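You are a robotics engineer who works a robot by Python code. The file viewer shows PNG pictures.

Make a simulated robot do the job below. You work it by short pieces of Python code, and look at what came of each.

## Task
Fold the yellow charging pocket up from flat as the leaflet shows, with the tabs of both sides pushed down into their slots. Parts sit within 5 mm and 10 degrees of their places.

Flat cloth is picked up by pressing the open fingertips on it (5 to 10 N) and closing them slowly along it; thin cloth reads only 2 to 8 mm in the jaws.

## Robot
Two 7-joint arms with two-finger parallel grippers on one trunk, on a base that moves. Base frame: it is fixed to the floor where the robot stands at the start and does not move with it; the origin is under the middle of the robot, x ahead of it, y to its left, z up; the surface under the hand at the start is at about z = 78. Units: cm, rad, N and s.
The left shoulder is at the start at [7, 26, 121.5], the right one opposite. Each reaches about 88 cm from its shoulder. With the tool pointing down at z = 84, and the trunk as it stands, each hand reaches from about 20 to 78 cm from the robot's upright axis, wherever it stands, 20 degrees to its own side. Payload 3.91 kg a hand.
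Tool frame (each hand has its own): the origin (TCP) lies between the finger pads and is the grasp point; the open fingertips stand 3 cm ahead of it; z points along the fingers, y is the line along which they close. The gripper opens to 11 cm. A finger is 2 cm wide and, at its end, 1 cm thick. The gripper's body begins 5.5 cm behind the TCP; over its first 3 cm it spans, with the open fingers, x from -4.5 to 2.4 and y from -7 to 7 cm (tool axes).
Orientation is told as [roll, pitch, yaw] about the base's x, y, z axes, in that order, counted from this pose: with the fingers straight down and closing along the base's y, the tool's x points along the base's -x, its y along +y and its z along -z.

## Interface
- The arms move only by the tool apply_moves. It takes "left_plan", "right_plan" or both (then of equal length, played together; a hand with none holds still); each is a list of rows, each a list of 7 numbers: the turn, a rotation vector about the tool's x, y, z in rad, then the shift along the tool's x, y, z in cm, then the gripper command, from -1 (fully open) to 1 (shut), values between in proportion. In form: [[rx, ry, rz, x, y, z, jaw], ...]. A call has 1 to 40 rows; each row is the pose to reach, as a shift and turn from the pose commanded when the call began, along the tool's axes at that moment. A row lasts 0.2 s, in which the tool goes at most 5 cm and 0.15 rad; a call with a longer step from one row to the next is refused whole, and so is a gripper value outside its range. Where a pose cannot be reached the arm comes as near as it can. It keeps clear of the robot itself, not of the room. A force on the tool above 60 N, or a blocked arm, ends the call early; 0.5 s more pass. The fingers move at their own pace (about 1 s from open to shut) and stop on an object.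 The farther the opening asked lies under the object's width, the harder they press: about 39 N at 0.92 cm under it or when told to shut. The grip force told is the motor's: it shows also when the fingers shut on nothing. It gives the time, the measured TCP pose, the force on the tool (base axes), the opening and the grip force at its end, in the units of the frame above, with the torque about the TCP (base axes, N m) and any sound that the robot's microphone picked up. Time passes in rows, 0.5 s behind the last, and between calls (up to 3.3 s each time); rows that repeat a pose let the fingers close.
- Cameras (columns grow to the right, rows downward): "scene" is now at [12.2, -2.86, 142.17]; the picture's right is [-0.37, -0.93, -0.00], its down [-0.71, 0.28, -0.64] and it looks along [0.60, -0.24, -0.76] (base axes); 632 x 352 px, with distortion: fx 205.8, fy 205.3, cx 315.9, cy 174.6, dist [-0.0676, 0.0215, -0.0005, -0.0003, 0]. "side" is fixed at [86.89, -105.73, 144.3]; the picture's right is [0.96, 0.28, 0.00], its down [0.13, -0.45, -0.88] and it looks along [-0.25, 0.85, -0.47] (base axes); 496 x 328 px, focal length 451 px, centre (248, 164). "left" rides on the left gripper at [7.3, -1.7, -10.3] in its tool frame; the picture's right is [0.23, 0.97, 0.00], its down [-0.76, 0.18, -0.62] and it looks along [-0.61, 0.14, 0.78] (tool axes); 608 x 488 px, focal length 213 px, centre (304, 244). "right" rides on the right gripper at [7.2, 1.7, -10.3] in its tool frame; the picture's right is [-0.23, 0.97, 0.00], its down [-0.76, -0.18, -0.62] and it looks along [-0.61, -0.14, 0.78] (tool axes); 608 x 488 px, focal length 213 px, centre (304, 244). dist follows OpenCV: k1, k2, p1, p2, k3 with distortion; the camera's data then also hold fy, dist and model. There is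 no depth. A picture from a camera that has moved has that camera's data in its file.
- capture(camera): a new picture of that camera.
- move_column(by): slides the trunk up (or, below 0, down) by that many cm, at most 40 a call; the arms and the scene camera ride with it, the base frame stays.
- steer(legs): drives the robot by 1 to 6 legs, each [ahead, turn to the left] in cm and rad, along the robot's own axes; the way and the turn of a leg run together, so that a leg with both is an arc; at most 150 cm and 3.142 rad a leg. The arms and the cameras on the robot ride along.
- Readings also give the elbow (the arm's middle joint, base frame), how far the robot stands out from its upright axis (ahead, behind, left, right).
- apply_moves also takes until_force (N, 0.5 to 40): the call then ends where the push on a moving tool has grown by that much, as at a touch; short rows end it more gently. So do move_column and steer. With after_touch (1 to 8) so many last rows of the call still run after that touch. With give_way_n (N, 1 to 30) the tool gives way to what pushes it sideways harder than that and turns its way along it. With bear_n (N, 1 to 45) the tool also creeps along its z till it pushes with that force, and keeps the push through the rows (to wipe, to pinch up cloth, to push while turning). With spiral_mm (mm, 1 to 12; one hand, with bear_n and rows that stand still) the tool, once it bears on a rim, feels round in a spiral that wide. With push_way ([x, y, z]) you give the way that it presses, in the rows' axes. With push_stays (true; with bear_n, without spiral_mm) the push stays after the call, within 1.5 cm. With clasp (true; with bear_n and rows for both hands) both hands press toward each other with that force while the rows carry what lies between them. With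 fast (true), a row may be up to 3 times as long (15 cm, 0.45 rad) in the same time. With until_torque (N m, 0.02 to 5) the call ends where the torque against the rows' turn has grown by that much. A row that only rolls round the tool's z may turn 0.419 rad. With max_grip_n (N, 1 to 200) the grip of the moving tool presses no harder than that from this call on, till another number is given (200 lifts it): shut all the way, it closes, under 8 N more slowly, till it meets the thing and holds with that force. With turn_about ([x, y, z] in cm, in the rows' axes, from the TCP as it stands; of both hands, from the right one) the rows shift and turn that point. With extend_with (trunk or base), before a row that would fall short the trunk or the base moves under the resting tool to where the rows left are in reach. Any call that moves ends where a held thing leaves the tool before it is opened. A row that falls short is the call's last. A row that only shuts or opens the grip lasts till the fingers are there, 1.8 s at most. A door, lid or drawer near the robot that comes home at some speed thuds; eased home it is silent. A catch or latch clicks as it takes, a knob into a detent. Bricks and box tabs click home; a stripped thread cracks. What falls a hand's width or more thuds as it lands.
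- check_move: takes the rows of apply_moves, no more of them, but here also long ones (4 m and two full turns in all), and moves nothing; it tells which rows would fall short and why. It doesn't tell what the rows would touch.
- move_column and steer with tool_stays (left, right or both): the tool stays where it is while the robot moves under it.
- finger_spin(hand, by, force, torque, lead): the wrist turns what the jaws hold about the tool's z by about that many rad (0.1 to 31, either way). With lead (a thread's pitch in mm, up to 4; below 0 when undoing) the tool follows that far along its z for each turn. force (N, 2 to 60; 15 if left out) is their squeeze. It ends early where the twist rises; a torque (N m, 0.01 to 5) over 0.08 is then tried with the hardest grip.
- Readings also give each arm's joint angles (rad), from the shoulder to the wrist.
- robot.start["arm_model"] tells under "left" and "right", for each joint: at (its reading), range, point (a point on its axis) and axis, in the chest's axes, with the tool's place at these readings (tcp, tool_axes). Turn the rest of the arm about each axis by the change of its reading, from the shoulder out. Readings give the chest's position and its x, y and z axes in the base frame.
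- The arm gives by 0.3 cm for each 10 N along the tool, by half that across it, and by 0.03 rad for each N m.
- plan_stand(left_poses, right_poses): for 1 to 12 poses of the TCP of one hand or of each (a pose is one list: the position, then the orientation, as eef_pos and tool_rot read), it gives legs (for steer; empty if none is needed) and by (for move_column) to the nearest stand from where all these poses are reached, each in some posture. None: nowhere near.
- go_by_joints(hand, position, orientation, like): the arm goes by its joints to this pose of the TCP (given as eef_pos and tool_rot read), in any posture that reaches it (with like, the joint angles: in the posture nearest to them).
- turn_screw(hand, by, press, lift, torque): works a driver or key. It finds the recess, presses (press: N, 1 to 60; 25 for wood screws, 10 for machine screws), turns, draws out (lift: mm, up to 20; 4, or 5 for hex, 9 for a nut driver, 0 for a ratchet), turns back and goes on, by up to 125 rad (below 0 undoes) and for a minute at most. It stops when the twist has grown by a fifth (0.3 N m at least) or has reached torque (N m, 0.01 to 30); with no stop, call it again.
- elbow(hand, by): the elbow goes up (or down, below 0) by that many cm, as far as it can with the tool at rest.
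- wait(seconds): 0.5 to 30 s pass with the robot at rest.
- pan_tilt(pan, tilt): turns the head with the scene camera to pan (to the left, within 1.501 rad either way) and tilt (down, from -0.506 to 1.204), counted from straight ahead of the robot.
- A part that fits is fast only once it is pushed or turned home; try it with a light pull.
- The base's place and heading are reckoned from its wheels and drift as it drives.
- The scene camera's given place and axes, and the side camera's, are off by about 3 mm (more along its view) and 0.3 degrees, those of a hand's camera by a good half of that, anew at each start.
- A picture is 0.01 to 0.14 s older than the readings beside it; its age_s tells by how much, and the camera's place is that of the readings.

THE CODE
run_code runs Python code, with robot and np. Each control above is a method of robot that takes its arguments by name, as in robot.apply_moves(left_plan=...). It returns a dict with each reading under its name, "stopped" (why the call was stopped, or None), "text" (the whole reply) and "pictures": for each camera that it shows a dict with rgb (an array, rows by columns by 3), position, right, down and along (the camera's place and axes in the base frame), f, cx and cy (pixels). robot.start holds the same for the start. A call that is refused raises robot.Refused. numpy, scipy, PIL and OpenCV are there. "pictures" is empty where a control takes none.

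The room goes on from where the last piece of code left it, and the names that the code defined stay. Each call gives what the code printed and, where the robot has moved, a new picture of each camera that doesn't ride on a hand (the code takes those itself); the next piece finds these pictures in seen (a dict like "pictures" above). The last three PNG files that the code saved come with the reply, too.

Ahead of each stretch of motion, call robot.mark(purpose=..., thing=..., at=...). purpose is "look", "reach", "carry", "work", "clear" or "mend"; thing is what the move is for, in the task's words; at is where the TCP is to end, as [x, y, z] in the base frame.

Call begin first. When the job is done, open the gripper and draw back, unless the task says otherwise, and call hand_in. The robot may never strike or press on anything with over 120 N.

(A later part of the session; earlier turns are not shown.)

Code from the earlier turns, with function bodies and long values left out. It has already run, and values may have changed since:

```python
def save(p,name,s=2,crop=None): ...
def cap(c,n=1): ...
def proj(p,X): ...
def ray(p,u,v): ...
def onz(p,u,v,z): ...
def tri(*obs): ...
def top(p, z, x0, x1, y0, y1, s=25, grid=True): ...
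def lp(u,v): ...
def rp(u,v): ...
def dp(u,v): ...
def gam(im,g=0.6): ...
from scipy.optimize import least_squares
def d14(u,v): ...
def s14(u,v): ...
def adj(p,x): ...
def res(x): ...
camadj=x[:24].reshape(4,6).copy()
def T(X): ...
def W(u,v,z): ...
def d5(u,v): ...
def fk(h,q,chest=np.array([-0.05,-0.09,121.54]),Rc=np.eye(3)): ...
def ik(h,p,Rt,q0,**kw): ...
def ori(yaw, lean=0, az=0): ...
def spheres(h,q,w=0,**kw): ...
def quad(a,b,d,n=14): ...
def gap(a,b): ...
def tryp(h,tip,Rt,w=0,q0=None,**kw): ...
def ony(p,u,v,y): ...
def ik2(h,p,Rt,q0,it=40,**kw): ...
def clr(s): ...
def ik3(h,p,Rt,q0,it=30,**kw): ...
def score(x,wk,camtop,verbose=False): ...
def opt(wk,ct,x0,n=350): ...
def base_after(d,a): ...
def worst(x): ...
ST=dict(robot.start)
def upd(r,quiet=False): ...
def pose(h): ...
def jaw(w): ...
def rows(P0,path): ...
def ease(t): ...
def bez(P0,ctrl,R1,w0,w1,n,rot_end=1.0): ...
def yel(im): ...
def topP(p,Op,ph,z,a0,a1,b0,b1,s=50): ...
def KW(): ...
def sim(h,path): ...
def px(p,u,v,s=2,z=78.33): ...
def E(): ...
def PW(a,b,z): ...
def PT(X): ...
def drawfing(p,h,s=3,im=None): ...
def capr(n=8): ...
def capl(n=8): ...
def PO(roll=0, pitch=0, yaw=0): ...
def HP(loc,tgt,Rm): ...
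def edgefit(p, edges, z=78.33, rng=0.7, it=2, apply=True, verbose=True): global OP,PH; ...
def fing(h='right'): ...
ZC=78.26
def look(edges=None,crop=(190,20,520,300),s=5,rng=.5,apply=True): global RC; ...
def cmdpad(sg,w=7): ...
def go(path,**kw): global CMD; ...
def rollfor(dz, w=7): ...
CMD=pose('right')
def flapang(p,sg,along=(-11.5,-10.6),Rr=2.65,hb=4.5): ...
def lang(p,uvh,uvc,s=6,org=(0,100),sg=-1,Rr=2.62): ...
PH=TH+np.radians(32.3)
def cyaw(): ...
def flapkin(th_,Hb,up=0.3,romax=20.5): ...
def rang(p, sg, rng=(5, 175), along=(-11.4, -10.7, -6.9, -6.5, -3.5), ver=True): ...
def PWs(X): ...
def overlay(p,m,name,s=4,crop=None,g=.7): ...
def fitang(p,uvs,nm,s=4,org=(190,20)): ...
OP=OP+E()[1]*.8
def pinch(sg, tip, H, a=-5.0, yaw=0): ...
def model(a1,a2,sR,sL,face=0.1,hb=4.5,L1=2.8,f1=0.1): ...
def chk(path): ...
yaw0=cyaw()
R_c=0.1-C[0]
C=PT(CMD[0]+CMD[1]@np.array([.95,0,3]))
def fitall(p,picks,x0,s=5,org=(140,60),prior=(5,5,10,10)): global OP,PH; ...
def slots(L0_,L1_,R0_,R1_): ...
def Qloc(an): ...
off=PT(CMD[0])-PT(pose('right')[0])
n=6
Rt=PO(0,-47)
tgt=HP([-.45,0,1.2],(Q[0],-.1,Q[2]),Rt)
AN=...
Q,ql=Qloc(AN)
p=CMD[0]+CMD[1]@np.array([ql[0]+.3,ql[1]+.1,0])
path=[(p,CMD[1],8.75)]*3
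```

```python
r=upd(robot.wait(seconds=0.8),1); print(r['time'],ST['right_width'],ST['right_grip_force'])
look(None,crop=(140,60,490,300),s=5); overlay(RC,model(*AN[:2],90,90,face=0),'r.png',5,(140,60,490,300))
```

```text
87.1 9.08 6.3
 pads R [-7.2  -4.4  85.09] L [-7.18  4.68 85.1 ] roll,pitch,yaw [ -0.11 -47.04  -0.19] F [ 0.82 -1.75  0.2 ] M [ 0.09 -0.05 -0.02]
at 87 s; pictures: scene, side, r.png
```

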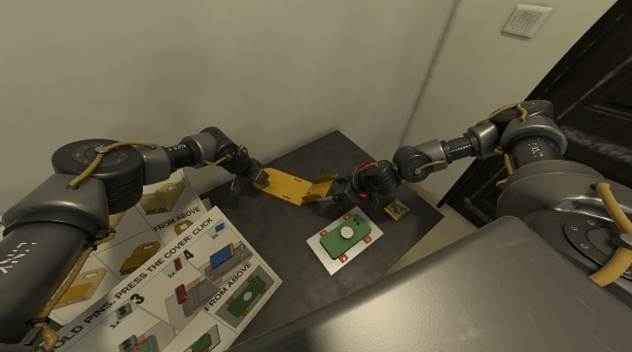

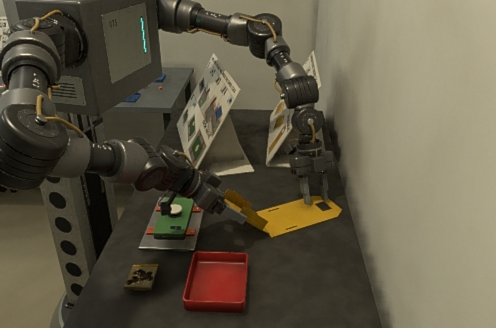

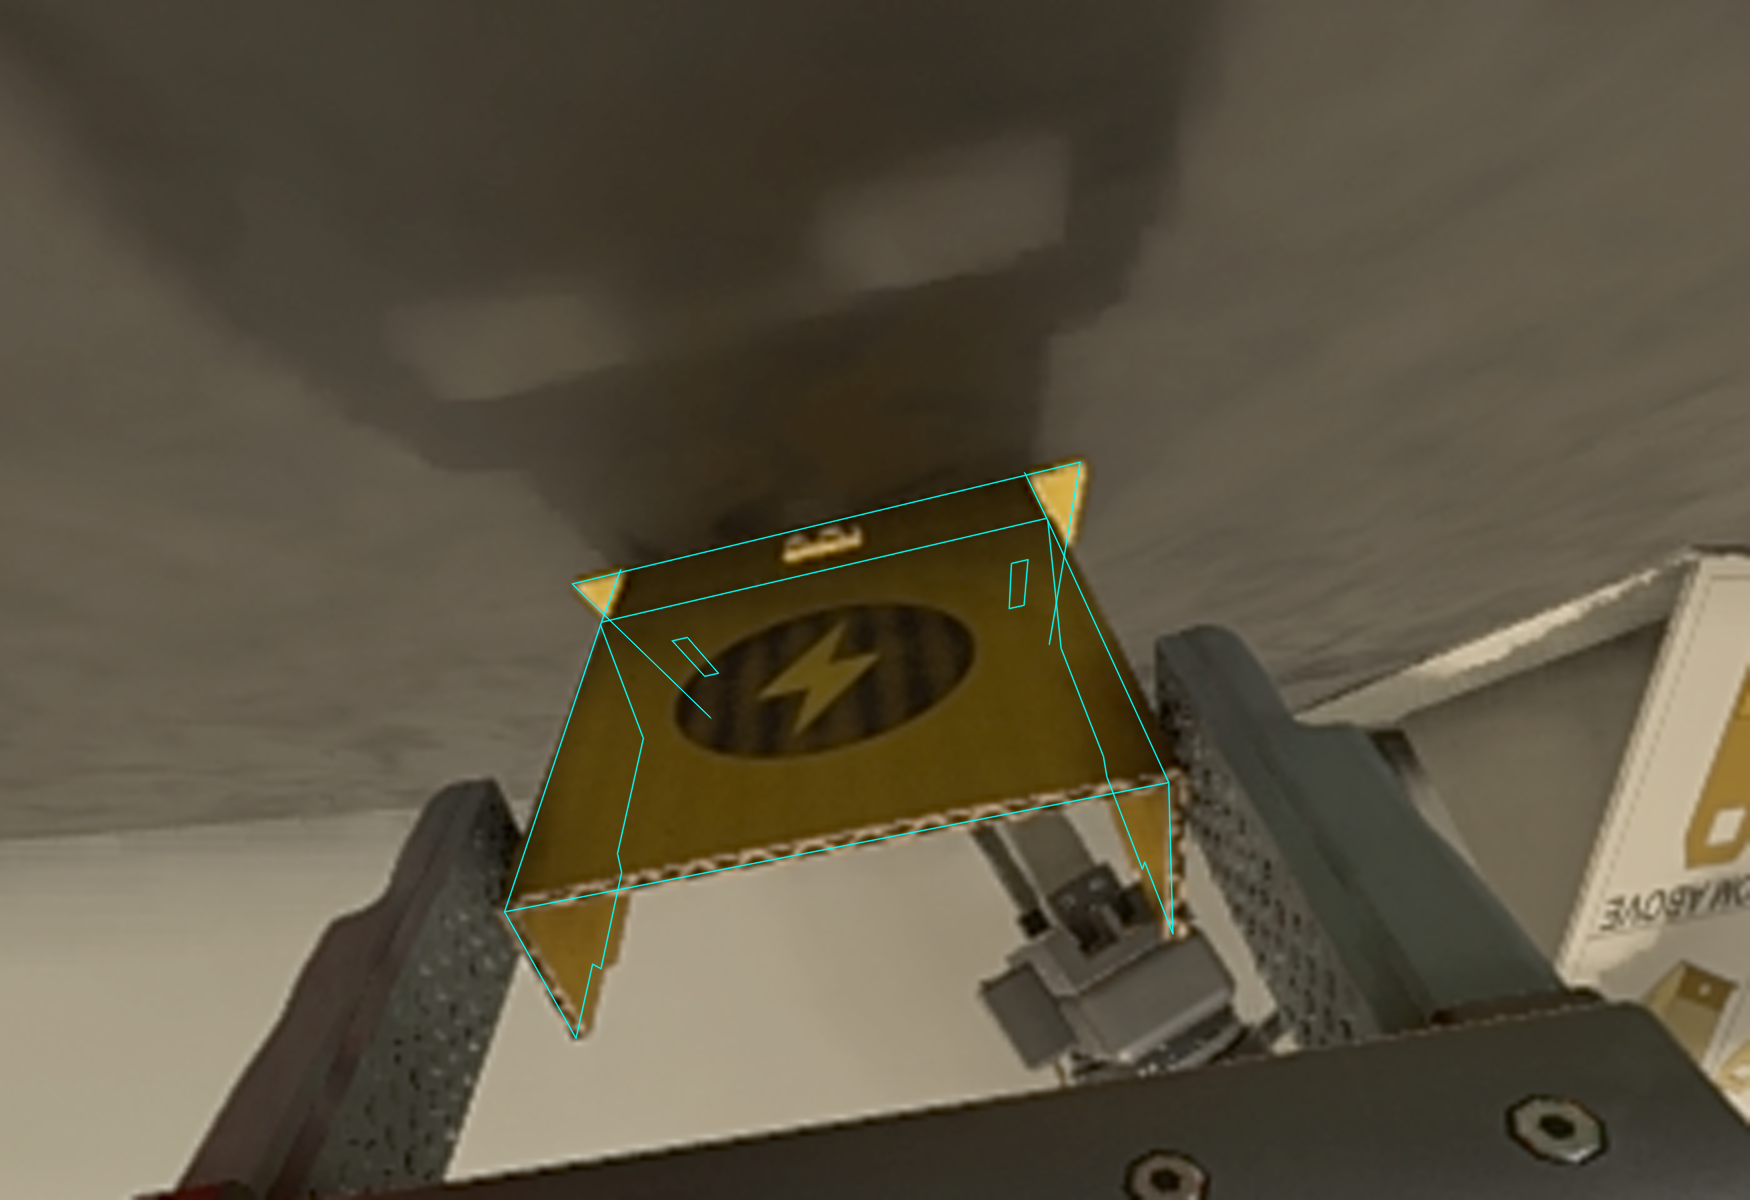

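```python
AN=fitall(RC,[(('front',1,0),(1178,776)),(('front',2,0),(509,903)),(('R',6,0),(578,1037)),(('L',6,0),(1181,936)),(('back',1,0),(1086,463)),(('back',2,0),(577,582))],np.array([44,1,90,90]),prior=(2,2,5,5))
Q,ql=Qloc(AN); qc=CMD[1].T@(PWs(Q)-CMD[0]); print(qc); yaw0=cyaw()
def Qof(a1,a2): return model(a1,a2,90,90,face=0)['front'][1:3].mean(0)
from scipy.interpolate import PchipInterpolator as Pc
tt=[AN[0]+AN[1],62,82,105,135]; A2=Pc(tt,[AN[1],17,33,45,58]); PI_=Pc(tt,[-47,-30.5,-13,-9,-9])
n=17; path=[]
for i in range(1,n+1):
    t=tt[0]+(tt[-1]-tt[0])*ease(i/n); a2=float(A2(t)); Rt=PO(0,float(PI_(t)),yaw0*(1-i/n)); q_=Qof(t-a2,a2)
    path.append((HP(qc,(q_[0],-.03,q_[2]),Rt),Rt,8.75))
Rt=PO(0,-10); chk([(HP(qc,Qof(90,90),Rt),Rt,9)])
if chk(path):
    robot.mark(purpose='work',thing="fold the pocket's front over",at=list(map(float,path[-1][0])))
    go(path); look(None); LC=capl(); m=model(77,58,90,90,face=0); overlay(RC,m,'r.png',5,(140,60,490,300)); overlay(LC,m,'l.png',4,(0,80,300,400))
```

```text
a1,a2,sR,sL,da,db,dyaw [44.98 -0.45 88.92 90.4   0.    0.11 -0.08] rms px 0.43
Q [-8.37  0.   86.52] in tool [-0.24 -0.02  1.17]
[-0.3   0.01  1.14]
err 0.00 clr [18.89 11.51] gap [0.82] low 86.6
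every row is in reach
err 0.01 clr [19.28 14.23] gap [17.61 17.33 16.87 16.24 15.42 14.47 13.37 12.09 10.72  9.34  8.02  6.85  5.87  5.11  4.58  4.28  4.18] low 87.3
every row is in reach
t 90.7 stopped None {'left_still pressing with': 20} LF [0.4, -1.6, 19.5] [-0.07, -0.04, -0.17] w 9.09 7.1
 pads R [ 5.9  -4.54 85.79] L [ 5.92  4.55 85.76] roll,pitch,yaw [ 0.17 -9.   -0.06] F [ 1.19 -2.37  4.8 ] M [0.01 0.06 0.1 ]
at 91 s; pictures: scene, side, r.png, l.png
```

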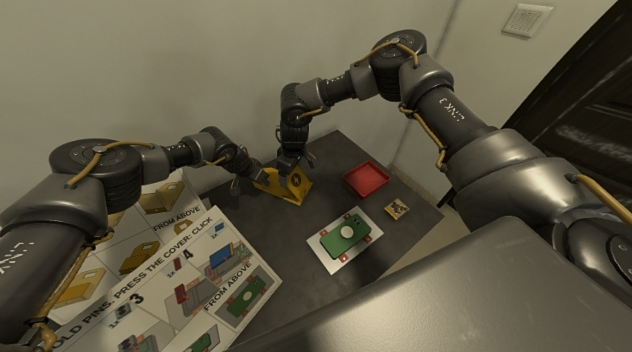

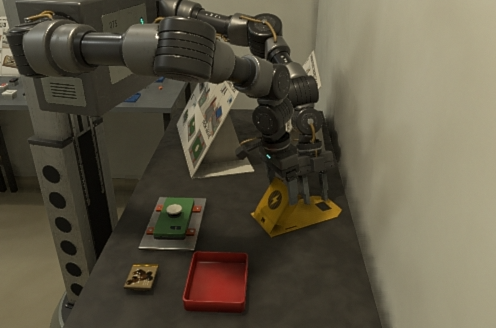

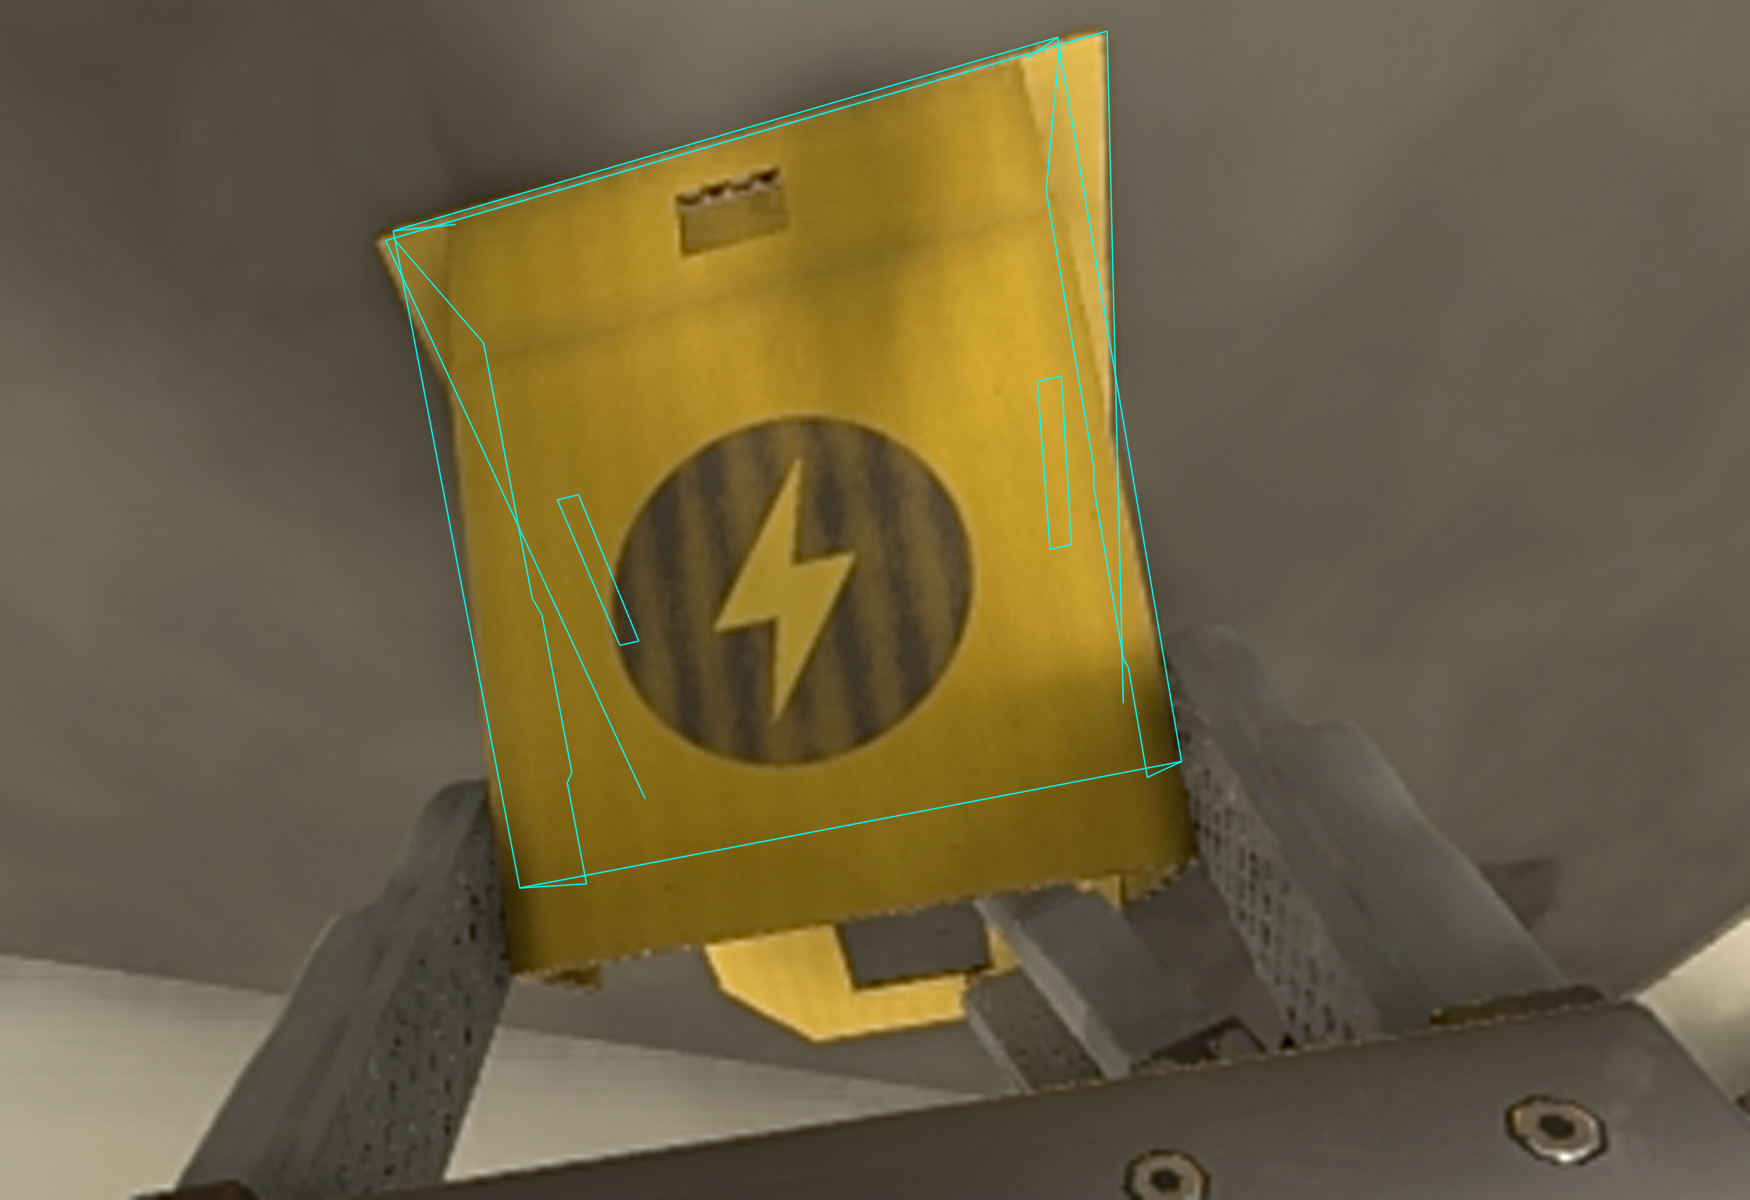

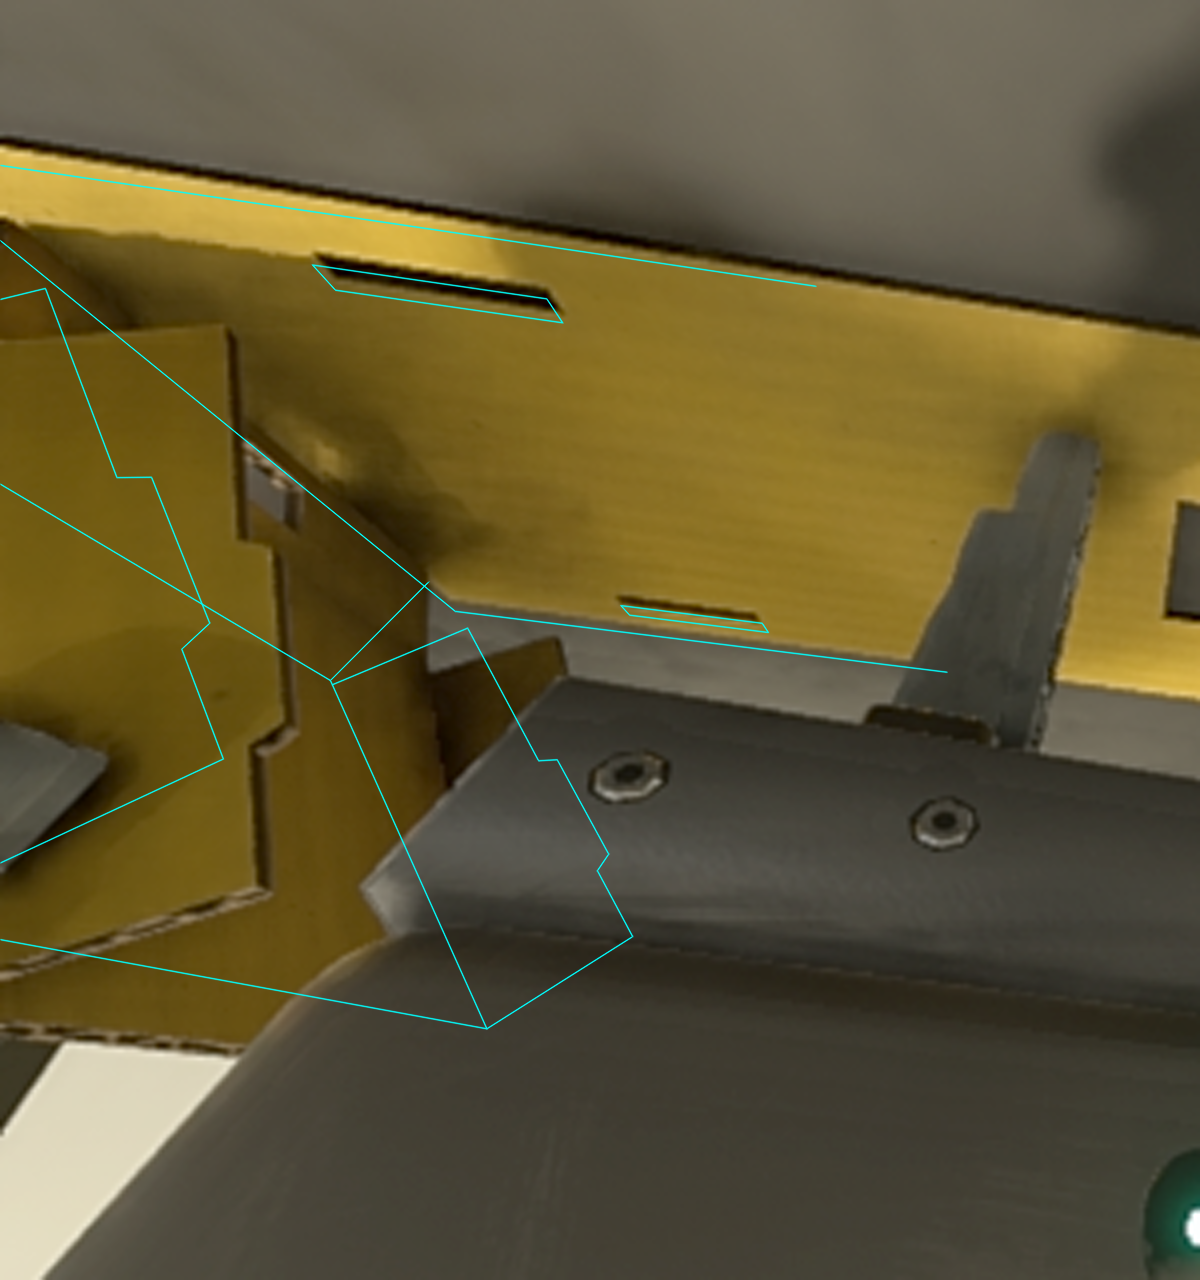

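```python
AN=fitall(RC,[(('front',1,-.1),(1196,857)),(('front',2,-.1),(512,971)),(('front',0,-.1),(1056,210)),(('front',3,-.1),(450,370)),(('back',1,0),(1105,32)),(('back',2,0),(377,241))],np.array([112,12,90,90]),prior=(20,20,2,2))
Q,ql=Qloc(AN)
# left camera pose from the back panel's own features
def calL(p,picks,s=4,org=(0,80)):
    def f(x):
        q=adj(p,x); return np.concatenate([(proj(q,PWs(np.array(X,float)))-((np.array(uv)+.5)/s-.5+org))/.4 for X,uv in picks]+[x/[.4,.4,.3,.4,.4,.6]])
    so=least_squares(f,np.zeros(6)); print(so.x,np.abs(so.fun[:-6]).max()*.4); return so.x
xl=calL(LC,[((4.62,4.71,ZC),(314,252)),((7.87,4.71,ZC),(550,289)),((7.87,4.29,ZC),(566,314)),((4.62,4.29,ZC),(336,279)),((4.62,-4.29,ZC),(615,596)),((7.87,-4.71,ZC),(762,622))])
overlay(adj(LC,xl),model(*AN,face=-.1),'l.png',4,(0,80,300,400)); overlay(RC,model(*AN,face=-.1),'r.png',5,(140,60,490,300))
```

```text
a1,a2,sR,sL,da,db,dyaw [118.11   5.97  90.    90.     0.04  -0.09  -0.29] rms px 1.16
Q [ 6.52  0.   88.17] in tool [-1.01 -0.13  0.74]
[-0.03 -0.01  0.19 -0.03 -0.22  0.67] 0.3170641360023865
at 91 s; pictures: l.png, r.png
```

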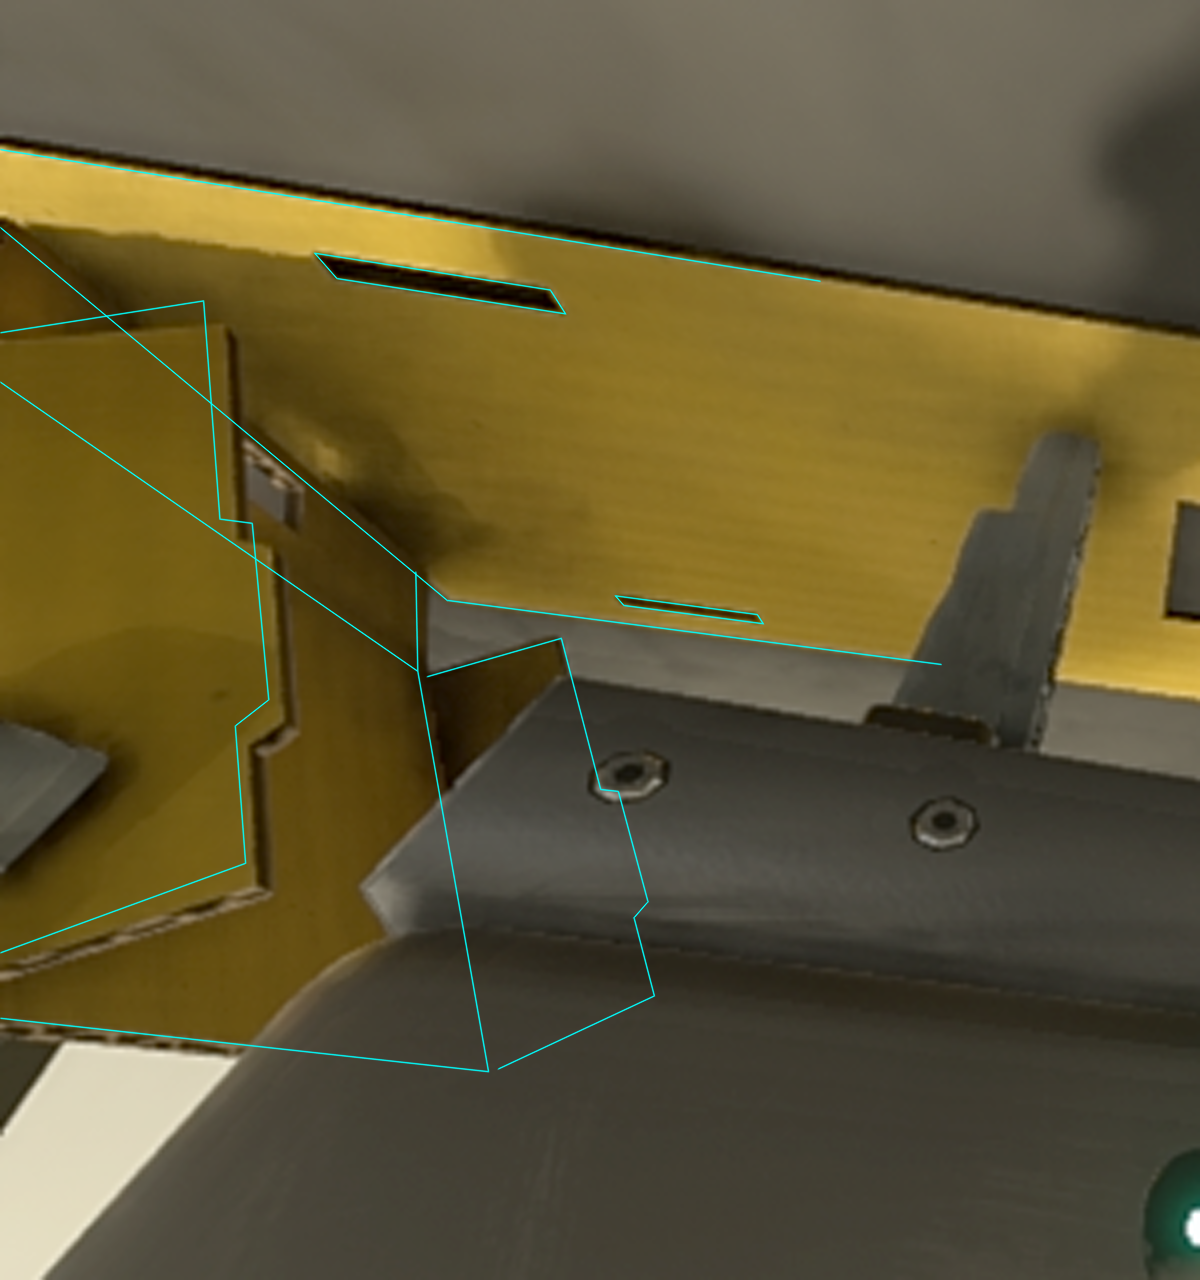

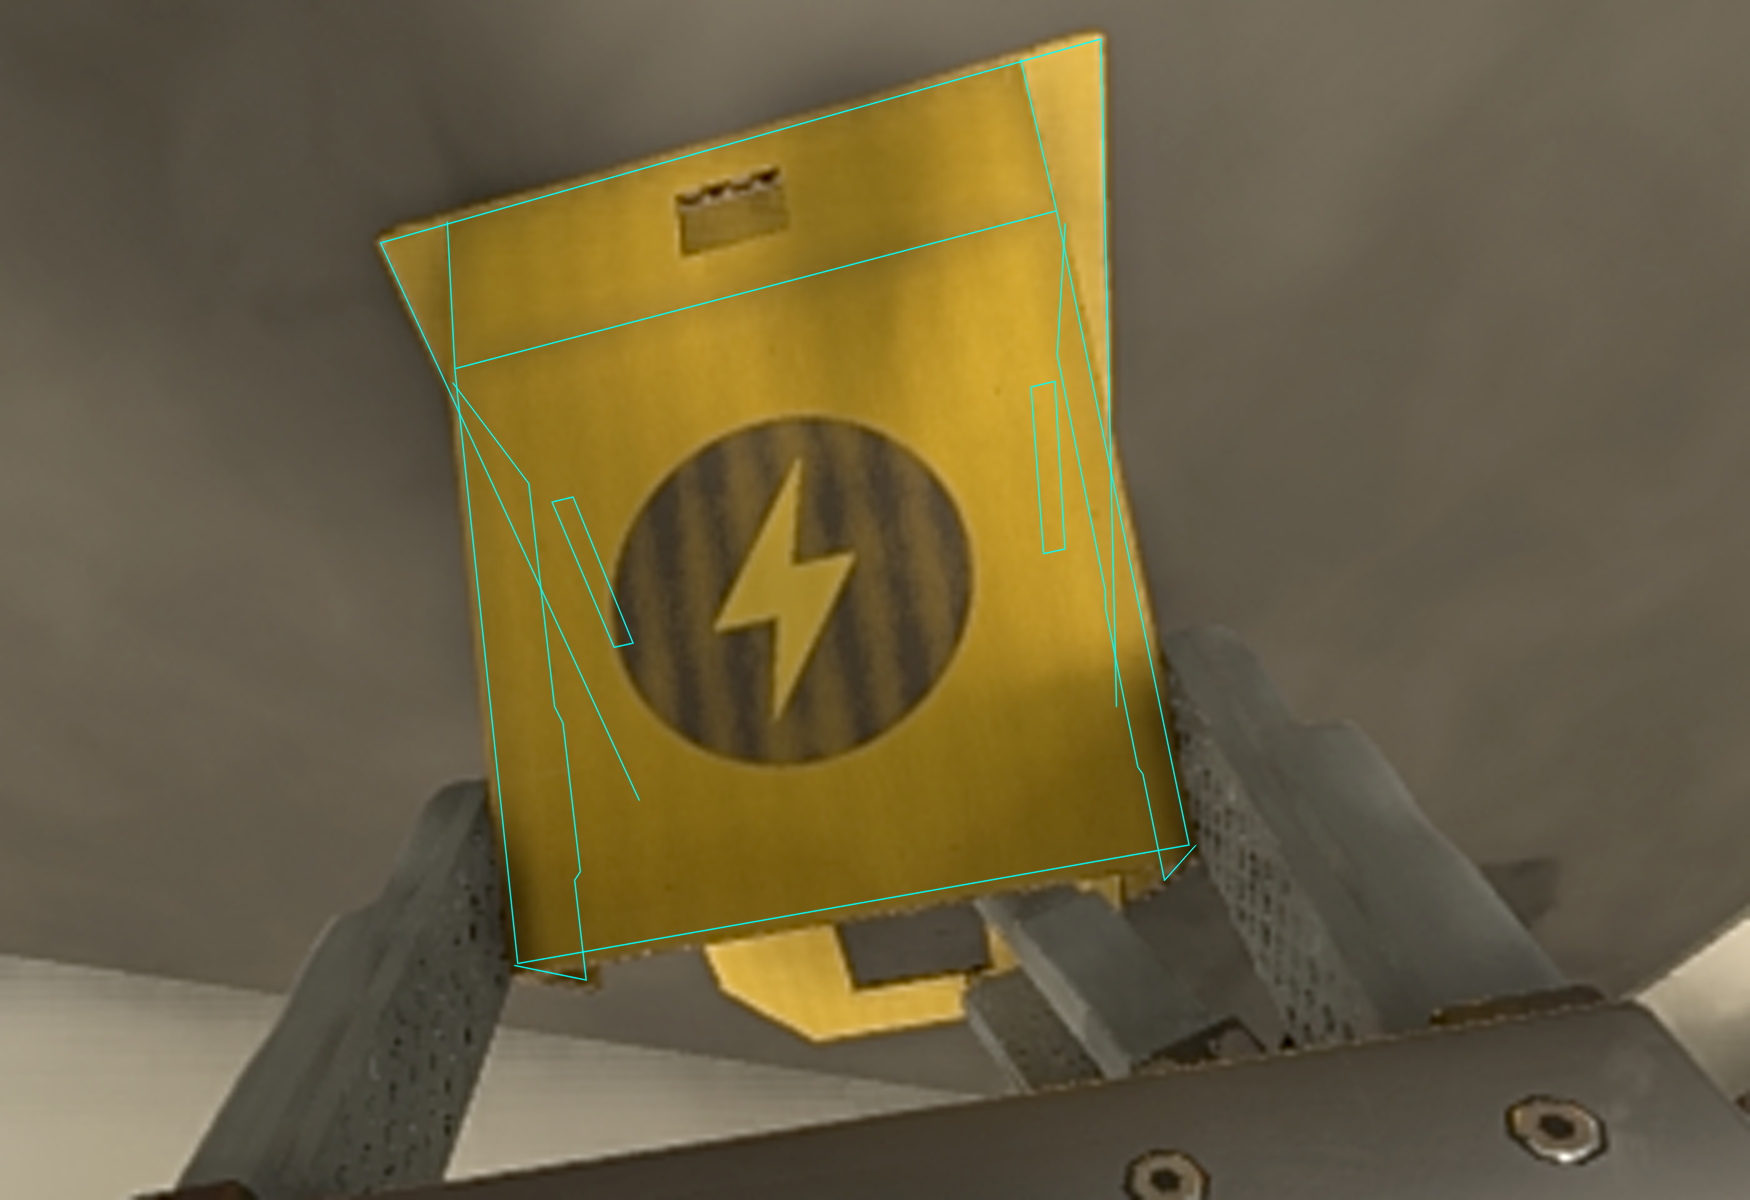

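```python
RC=capr(); LC=capl(); SC=cap('side',8)
m=model(*AN,face=-0.1)
overlay(RC,m,'r.png',5,(140,60,490,300))
overlay(adj(LC,xl),model(*AN,face=0.1),'l.png',4,(0,80,300,400))
overlay(adj(SC,camadj[2]),m,'s.png',8,(180,150,340,270))
print(Qloc(AN)); fing()
print({k:ST[k] for k in ST if k!='text' and k!='pictures'})
```

```text
Q [ 6.52  0.   88.17] in tool [-1.01 -0.13  0.74]
(array([ 6.52,  0.  , 88.17]), array([-1.01, -0.13,  0.74]))
 pads R [ 5.89 -4.42 85.79] L [ 5.85  4.67 85.76] roll,pitch,yaw [ 0.17 -9.    0.23] F [ 1.21 -2.37  4.8 ] M [0.01 0.06 0.1 ]
{'stopped': None, 'time': 90.7, 'left_eef_pos': [74.46, -0.75, 81.38], 'left_tool_rot': [0.004, -0.38, -0.912], 'left_wrist_force': [0.4, -1.6, 19.5], 'left_wrist_torque': [-0.07, -0.04, -0.17], 'left_width': 4.25, 'left_grip_force': 0.1, 'left_joint angles': [1.478, -0.019, -2.091, 1.018, -0.702, 0.098, 1.815], 'left_elbow': [54.1, 22.78, 116.39], 'right_eef_pos': [67.44, -11.72, 88.74], 'right_tool_rot': [-0.003, -0.157, 0.758], 'right_wrist_force': [2.5, -0.9, 4.8], 'right_wrist_torque': [-0.03, 0.05, 0.1], 'right_width': 9.09, 'right_grip_force': 7.1, 'right_joint angles': [1.712, 0.255, -2.091, 1.545, -0.956, 0.066, 2.119], 'right_elbow': [53.71, -32.97, 125.06], 'trunk travel left (down, up)': [-72.4, 21.6], 'robot x, y, heading': [9.91, -0.3, -0.001], 'stands out': [69.2, 28.4, 32.7, 40.7], 'chest position': [9.59, -0.05, 121.31], 'chest axes': [[1.0, 0.0034, 0.0022], [-0.0034, 1.0, 0.0001], [-0.0022, -0.0001, 1.0]], 'head pan, tilt': [-0.379, 0.869], 'arm_model': {'left': {'at': [1.90852, 0.1761, -1.76645, 1.50343, -1.45997, 0.34156, 2.88433], 'range': [[-1.15192, 2.96706], [-0.40143, 2.56563], [-2.56563, 2.56563], [0.03491, 2.51327], [-1.46608, 1.46608], [-2.00713, 2.00713], [-3.00197, 3.00197]], 'point':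 [[6.98, 18.8, 0.01], [6.98, 26.03, 0.0], [17.52, 28.02, 3.71], [42.83, 29.67, 11.96], [52.35, 8.32, 10.58], [54.85, 8.98, 3.28], [54.85, 8.98, -2.22]], 'axis': [[0.0, -1.0, 0.0001], [-0.3315, 0.0001, 0.9435], [-0.9289, -0.1752, -0.3263], [0.293, 0.1912, -0.9368], [-0.9115, -0.2398, -0.3341], [-0.2543, 0.9671, -0.0002], [0.0008, 0.0005, 1.0]], 'slides': [False, False, False, False, False, False, False], 'tcp': [54.84, 8.97, -15.72], 'tool_axes': [[-1.0, 0.0001, 0.0008], [0.0001, 1.0, -0.0005], [-0.0008, -0.0005, -1.0]]}, 'right': {'at': [2.08008, 0.81996, -2.00399, 1.75982, -1.45997, 0.32428, 2.45393], 'range': [[-1.15192, 2.96706], [-0.40143, 2.56563], [-2.56563, 2.56563], [0.03491, 2.51327], [-1.46608, 1.46608], [-2.00713, 2.00713], [-3.00197, 3.00197]], 'point': [[6.98, -18.76, 0.01], [6.98, -26.0, 0.01], [13.74, -34.3, 3.79], [31.95, -51.74, 12.47], [49.49, -36.3, 11.03], [51.4, -37.87, 3.68], [51.4, -37.87, -1.82]], 'axis': [[0.0, -1.0, 0.0001], [0.4877, -0.0001, -0.873], [0.5957, -0.731, 0.3329], [-0.1747, 0.2866, 0.942], [0.7324, -0.6016, 0.3188], [0.6348, 0.7727, 0.0001], [0.0002, 0.0, -1.0]], 'slides': [False, False, False, False, False, False, False], 'tcp': [51.41, -37.87, -15.32], 'tool_axes': [[-1.0, 0.0001, -0.0002], [0.0001, 1.0, 0.0], [0.0002, 0.0, -1.0]]}}, "right joints allow a turn about the tool's z of": [1.047, -5.236], 'stopped in row 13 (right hand)': "the force on the tool changed by as much as was asked; the commanded pose now lies on the row's line, as far along as the tool got", "left joints allow a turn about the tool's z of": [5.061, -2.967], 'left_still pressing with': 20, 'stopped in row 10 (right hand)': "the force on the tool changed by as much as was asked; the commanded pose now lies on the row's line, as far along as the tool got", 'stopped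 in row 11 (right hand)': "the force on the tool changed by as much as was asked; the commanded pose now lies on the row's line, as far along as the tool got", 'left_mean force': [-0.72, 1.35, 19.29], 'right_mean force': [0.76, -1.05, 0.68]}
at 91 s; pictures: r.png, l.png, s.png
```

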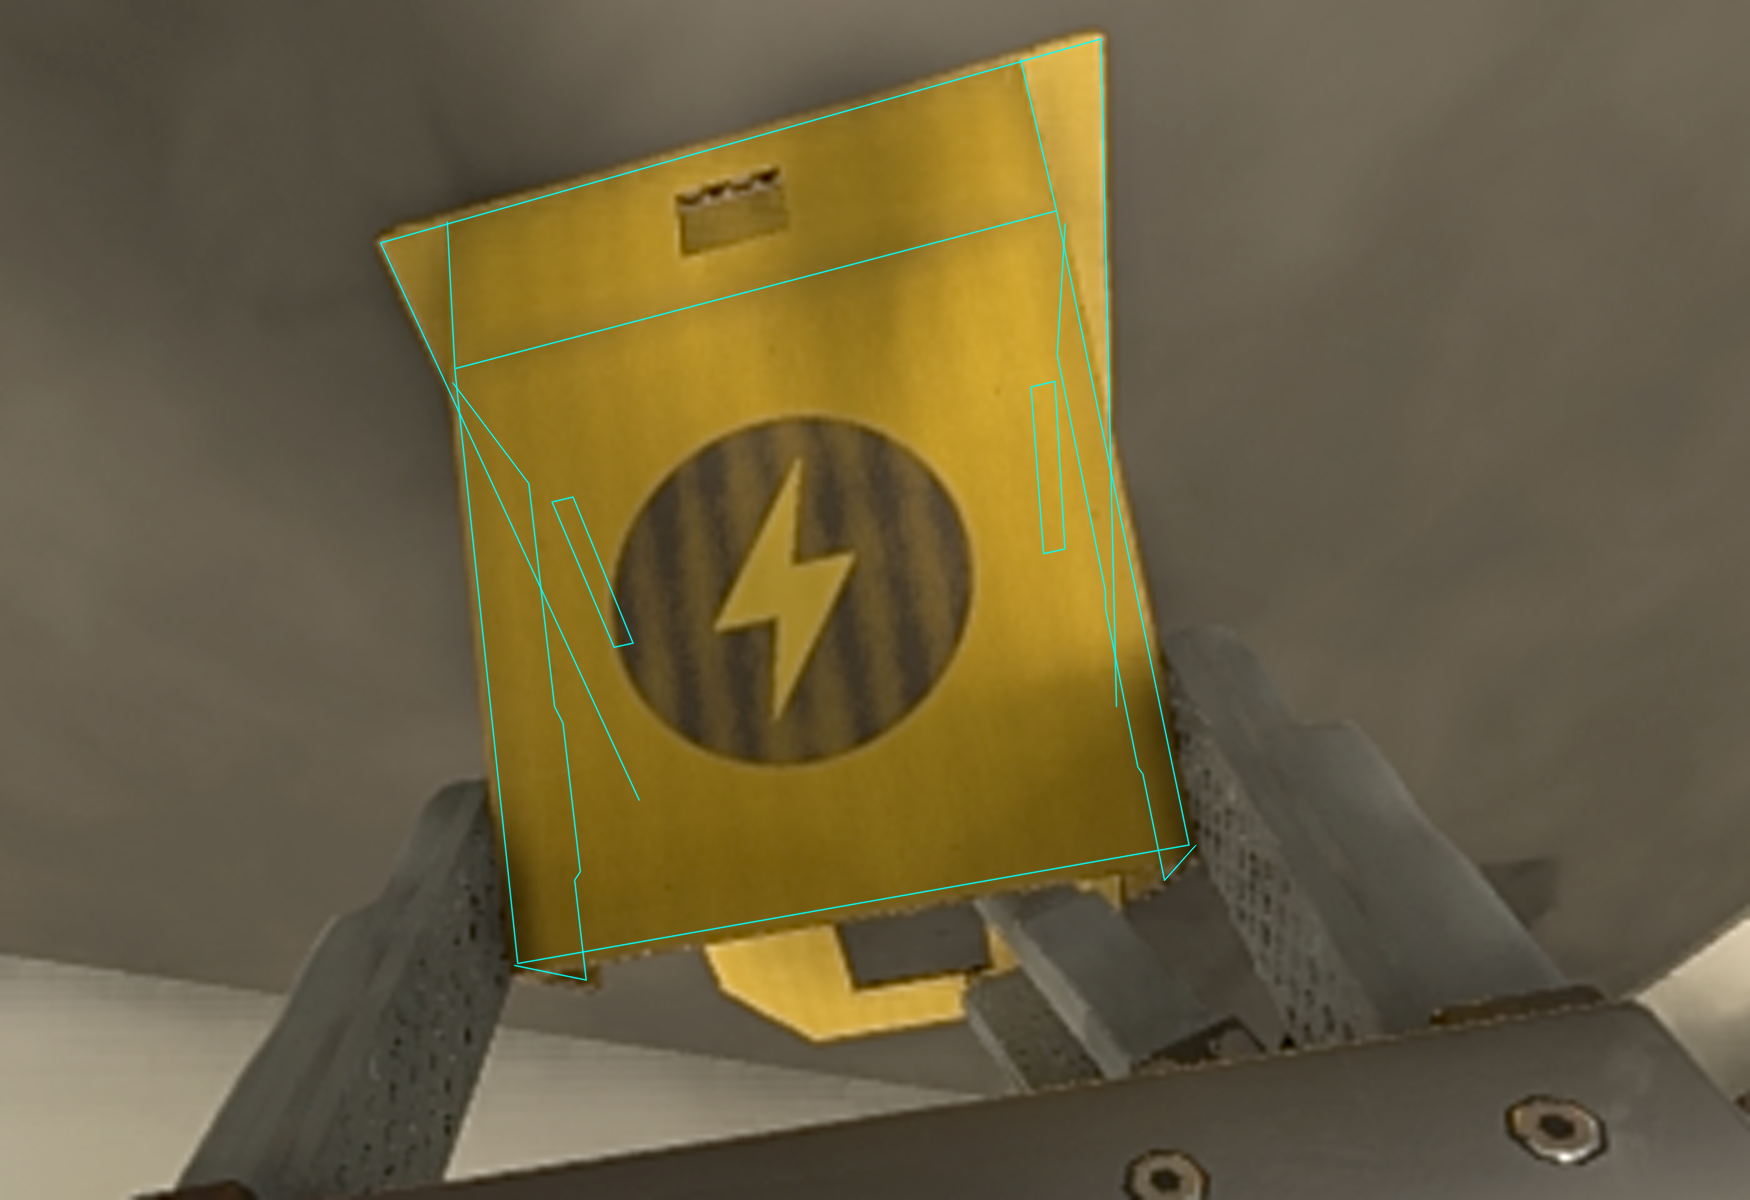

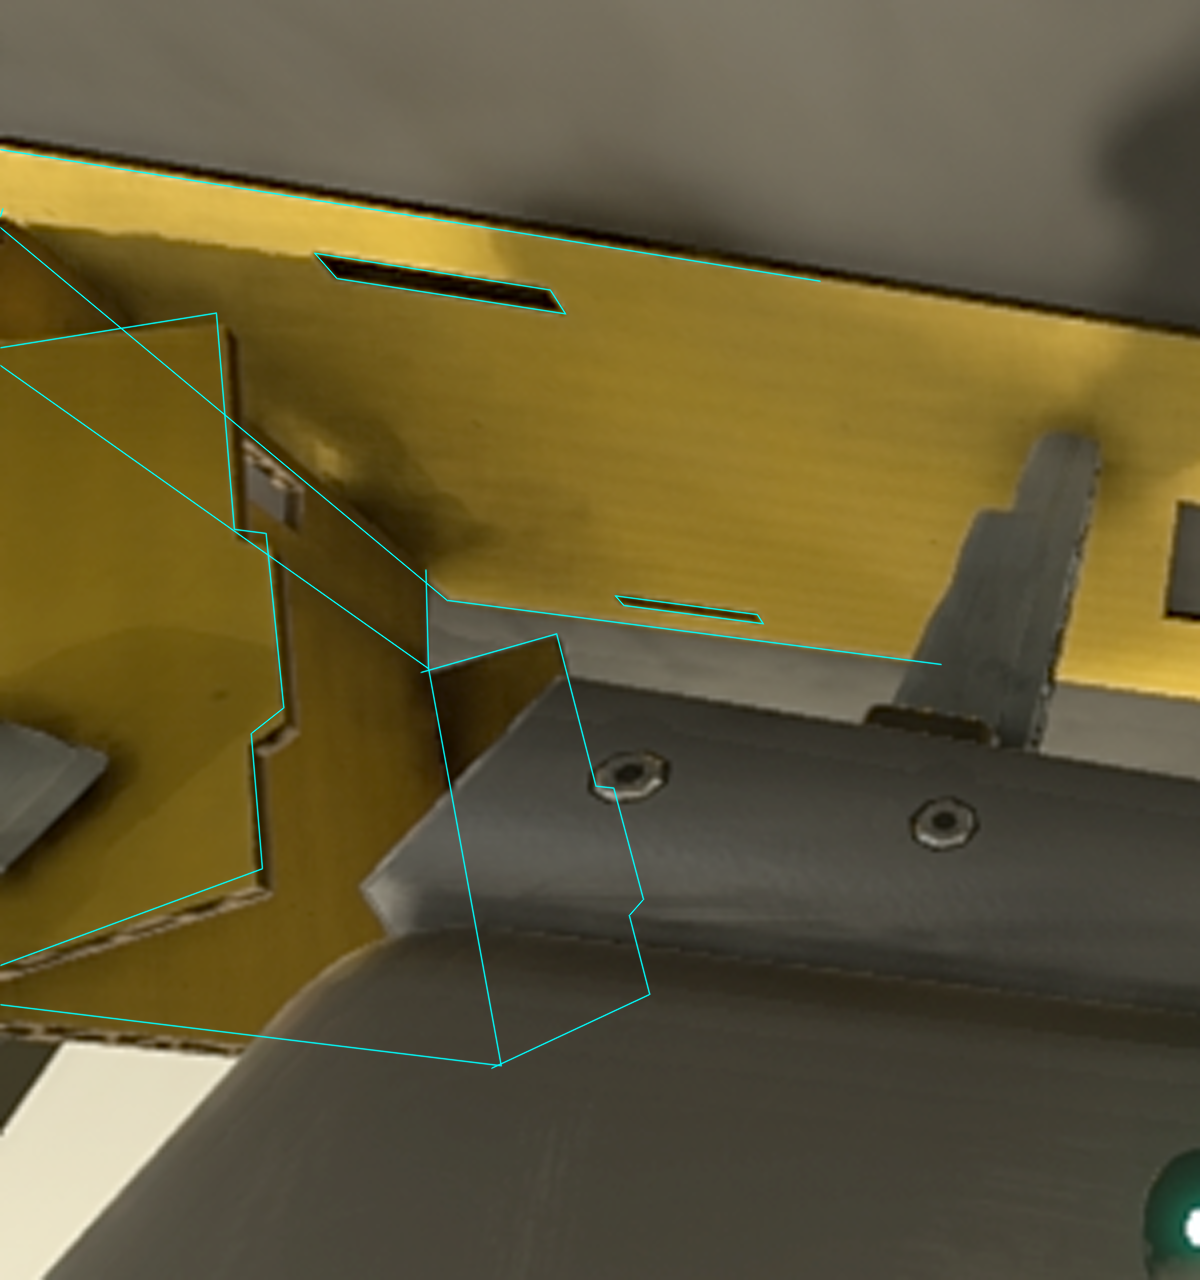

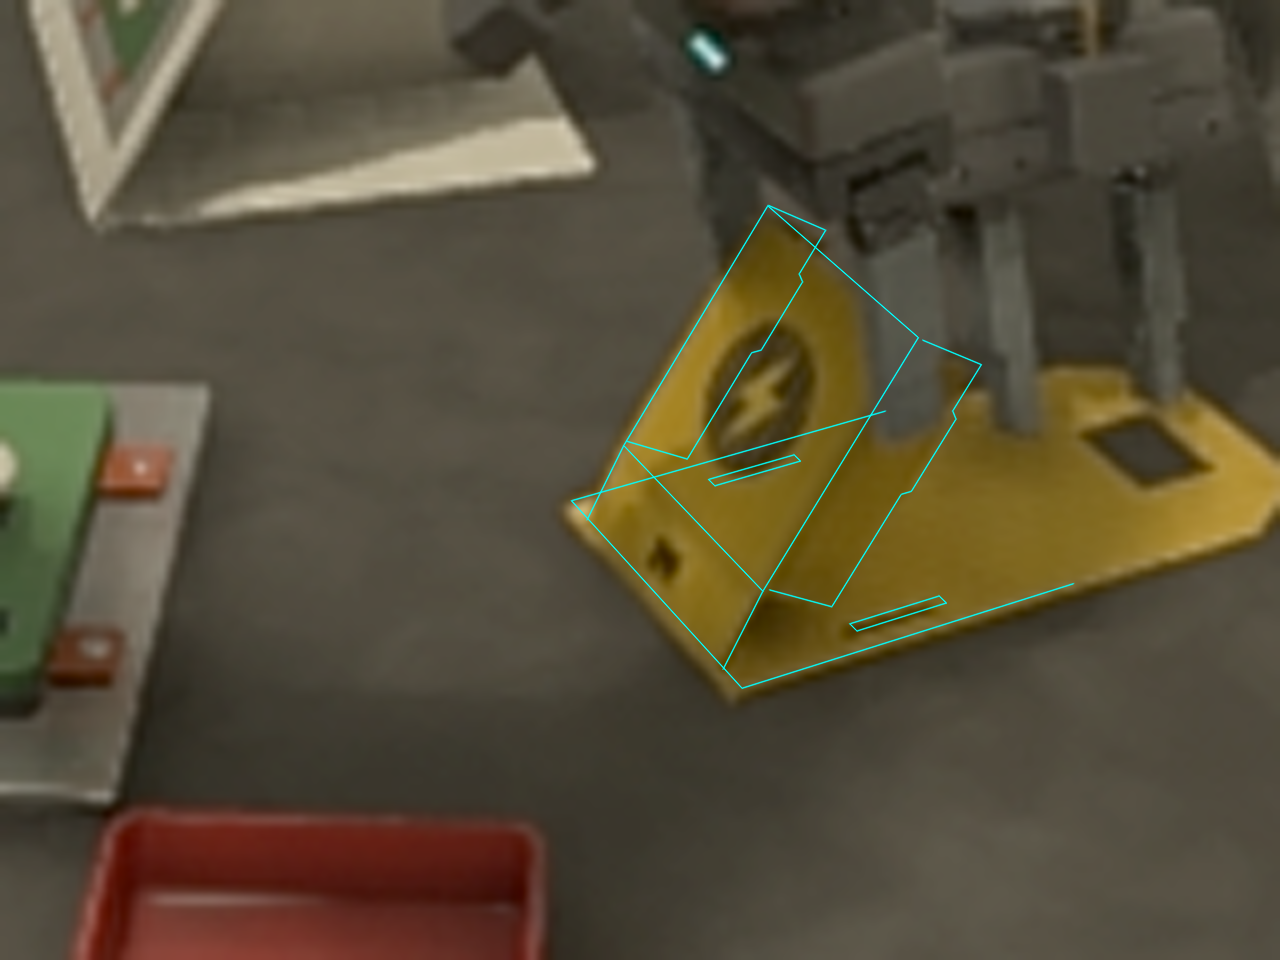

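```python
e1,e2=E()
tot=AN[0]+AN[1]
Q0=PWs(Qof(AN[0],AN[1]))
n=9; path=[]
for i in range(1,n+1):
    t=ease(i/n); a1=AN[0]+(62-AN[0])*t
    path.append((CMD[0]+PWs(Qof(a1,tot-a1))-Q0-0.08*t*e2,CMD[1],8.75))
print([PT(p[0]) for p in path])
if chk(path):
    robot.mark(purpose='work',thing='front of the yellow charging pocket (fold it over)',at=[float(x) for x in path[-1][0]])
    r=go(path)
    RC=capr(); LC=capl(); SC=cap('side',8); fing()
    G=[62,tot-62,90,90]
    overlay(RC,model(*G,face=-0.1),'r.png',5,(140,60,490,300))
    overlay(adj(LC,xl),model(*G,face=-0.1),'l.png',4,(0,80,300,400))
    overlay(adj(SC,camadj[2]),model(*G,face=-0.1),'s.png',8,(180,150,340,270))
```

```text
[array([ 5.31,  0.08, 88.44]), array([ 5.08,  0.07, 88.55]), array([ 4.73,  0.06, 88.65]), array([ 4.3 ,  0.05, 88.72]), array([ 3.85,  0.03, 88.72]), array([ 3.42,  0.02, 88.66]), array([ 3.07,  0.01, 88.55]), array([ 2.84,  0.  , 88.45]), array([ 2.76, -0.  , 88.4 ])]
err 0.00 clr [19.29 14.3 ] gap [4.36 4.56 4.88 5.28 5.73 6.15 6.51 6.75 6.84] low 93.0
every row is in reach
t 93.0 stopped None {'left_still pressing with': 20} LF [0.7, -0.9, 20.9] [-0.07, -0.06, -0.13] w 9.09 6.7
 pads R [ 3.24 -4.43 85.68] L [ 3.23  4.66 85.68] roll,pitch,yaw [ 0.   -9.28  0.06] F [1.41 0.04 5.8 ] M [ 0.06 -0.04 -0.02]
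at 93 s; pictures: scene, side, r.png, l.png, s.png
```

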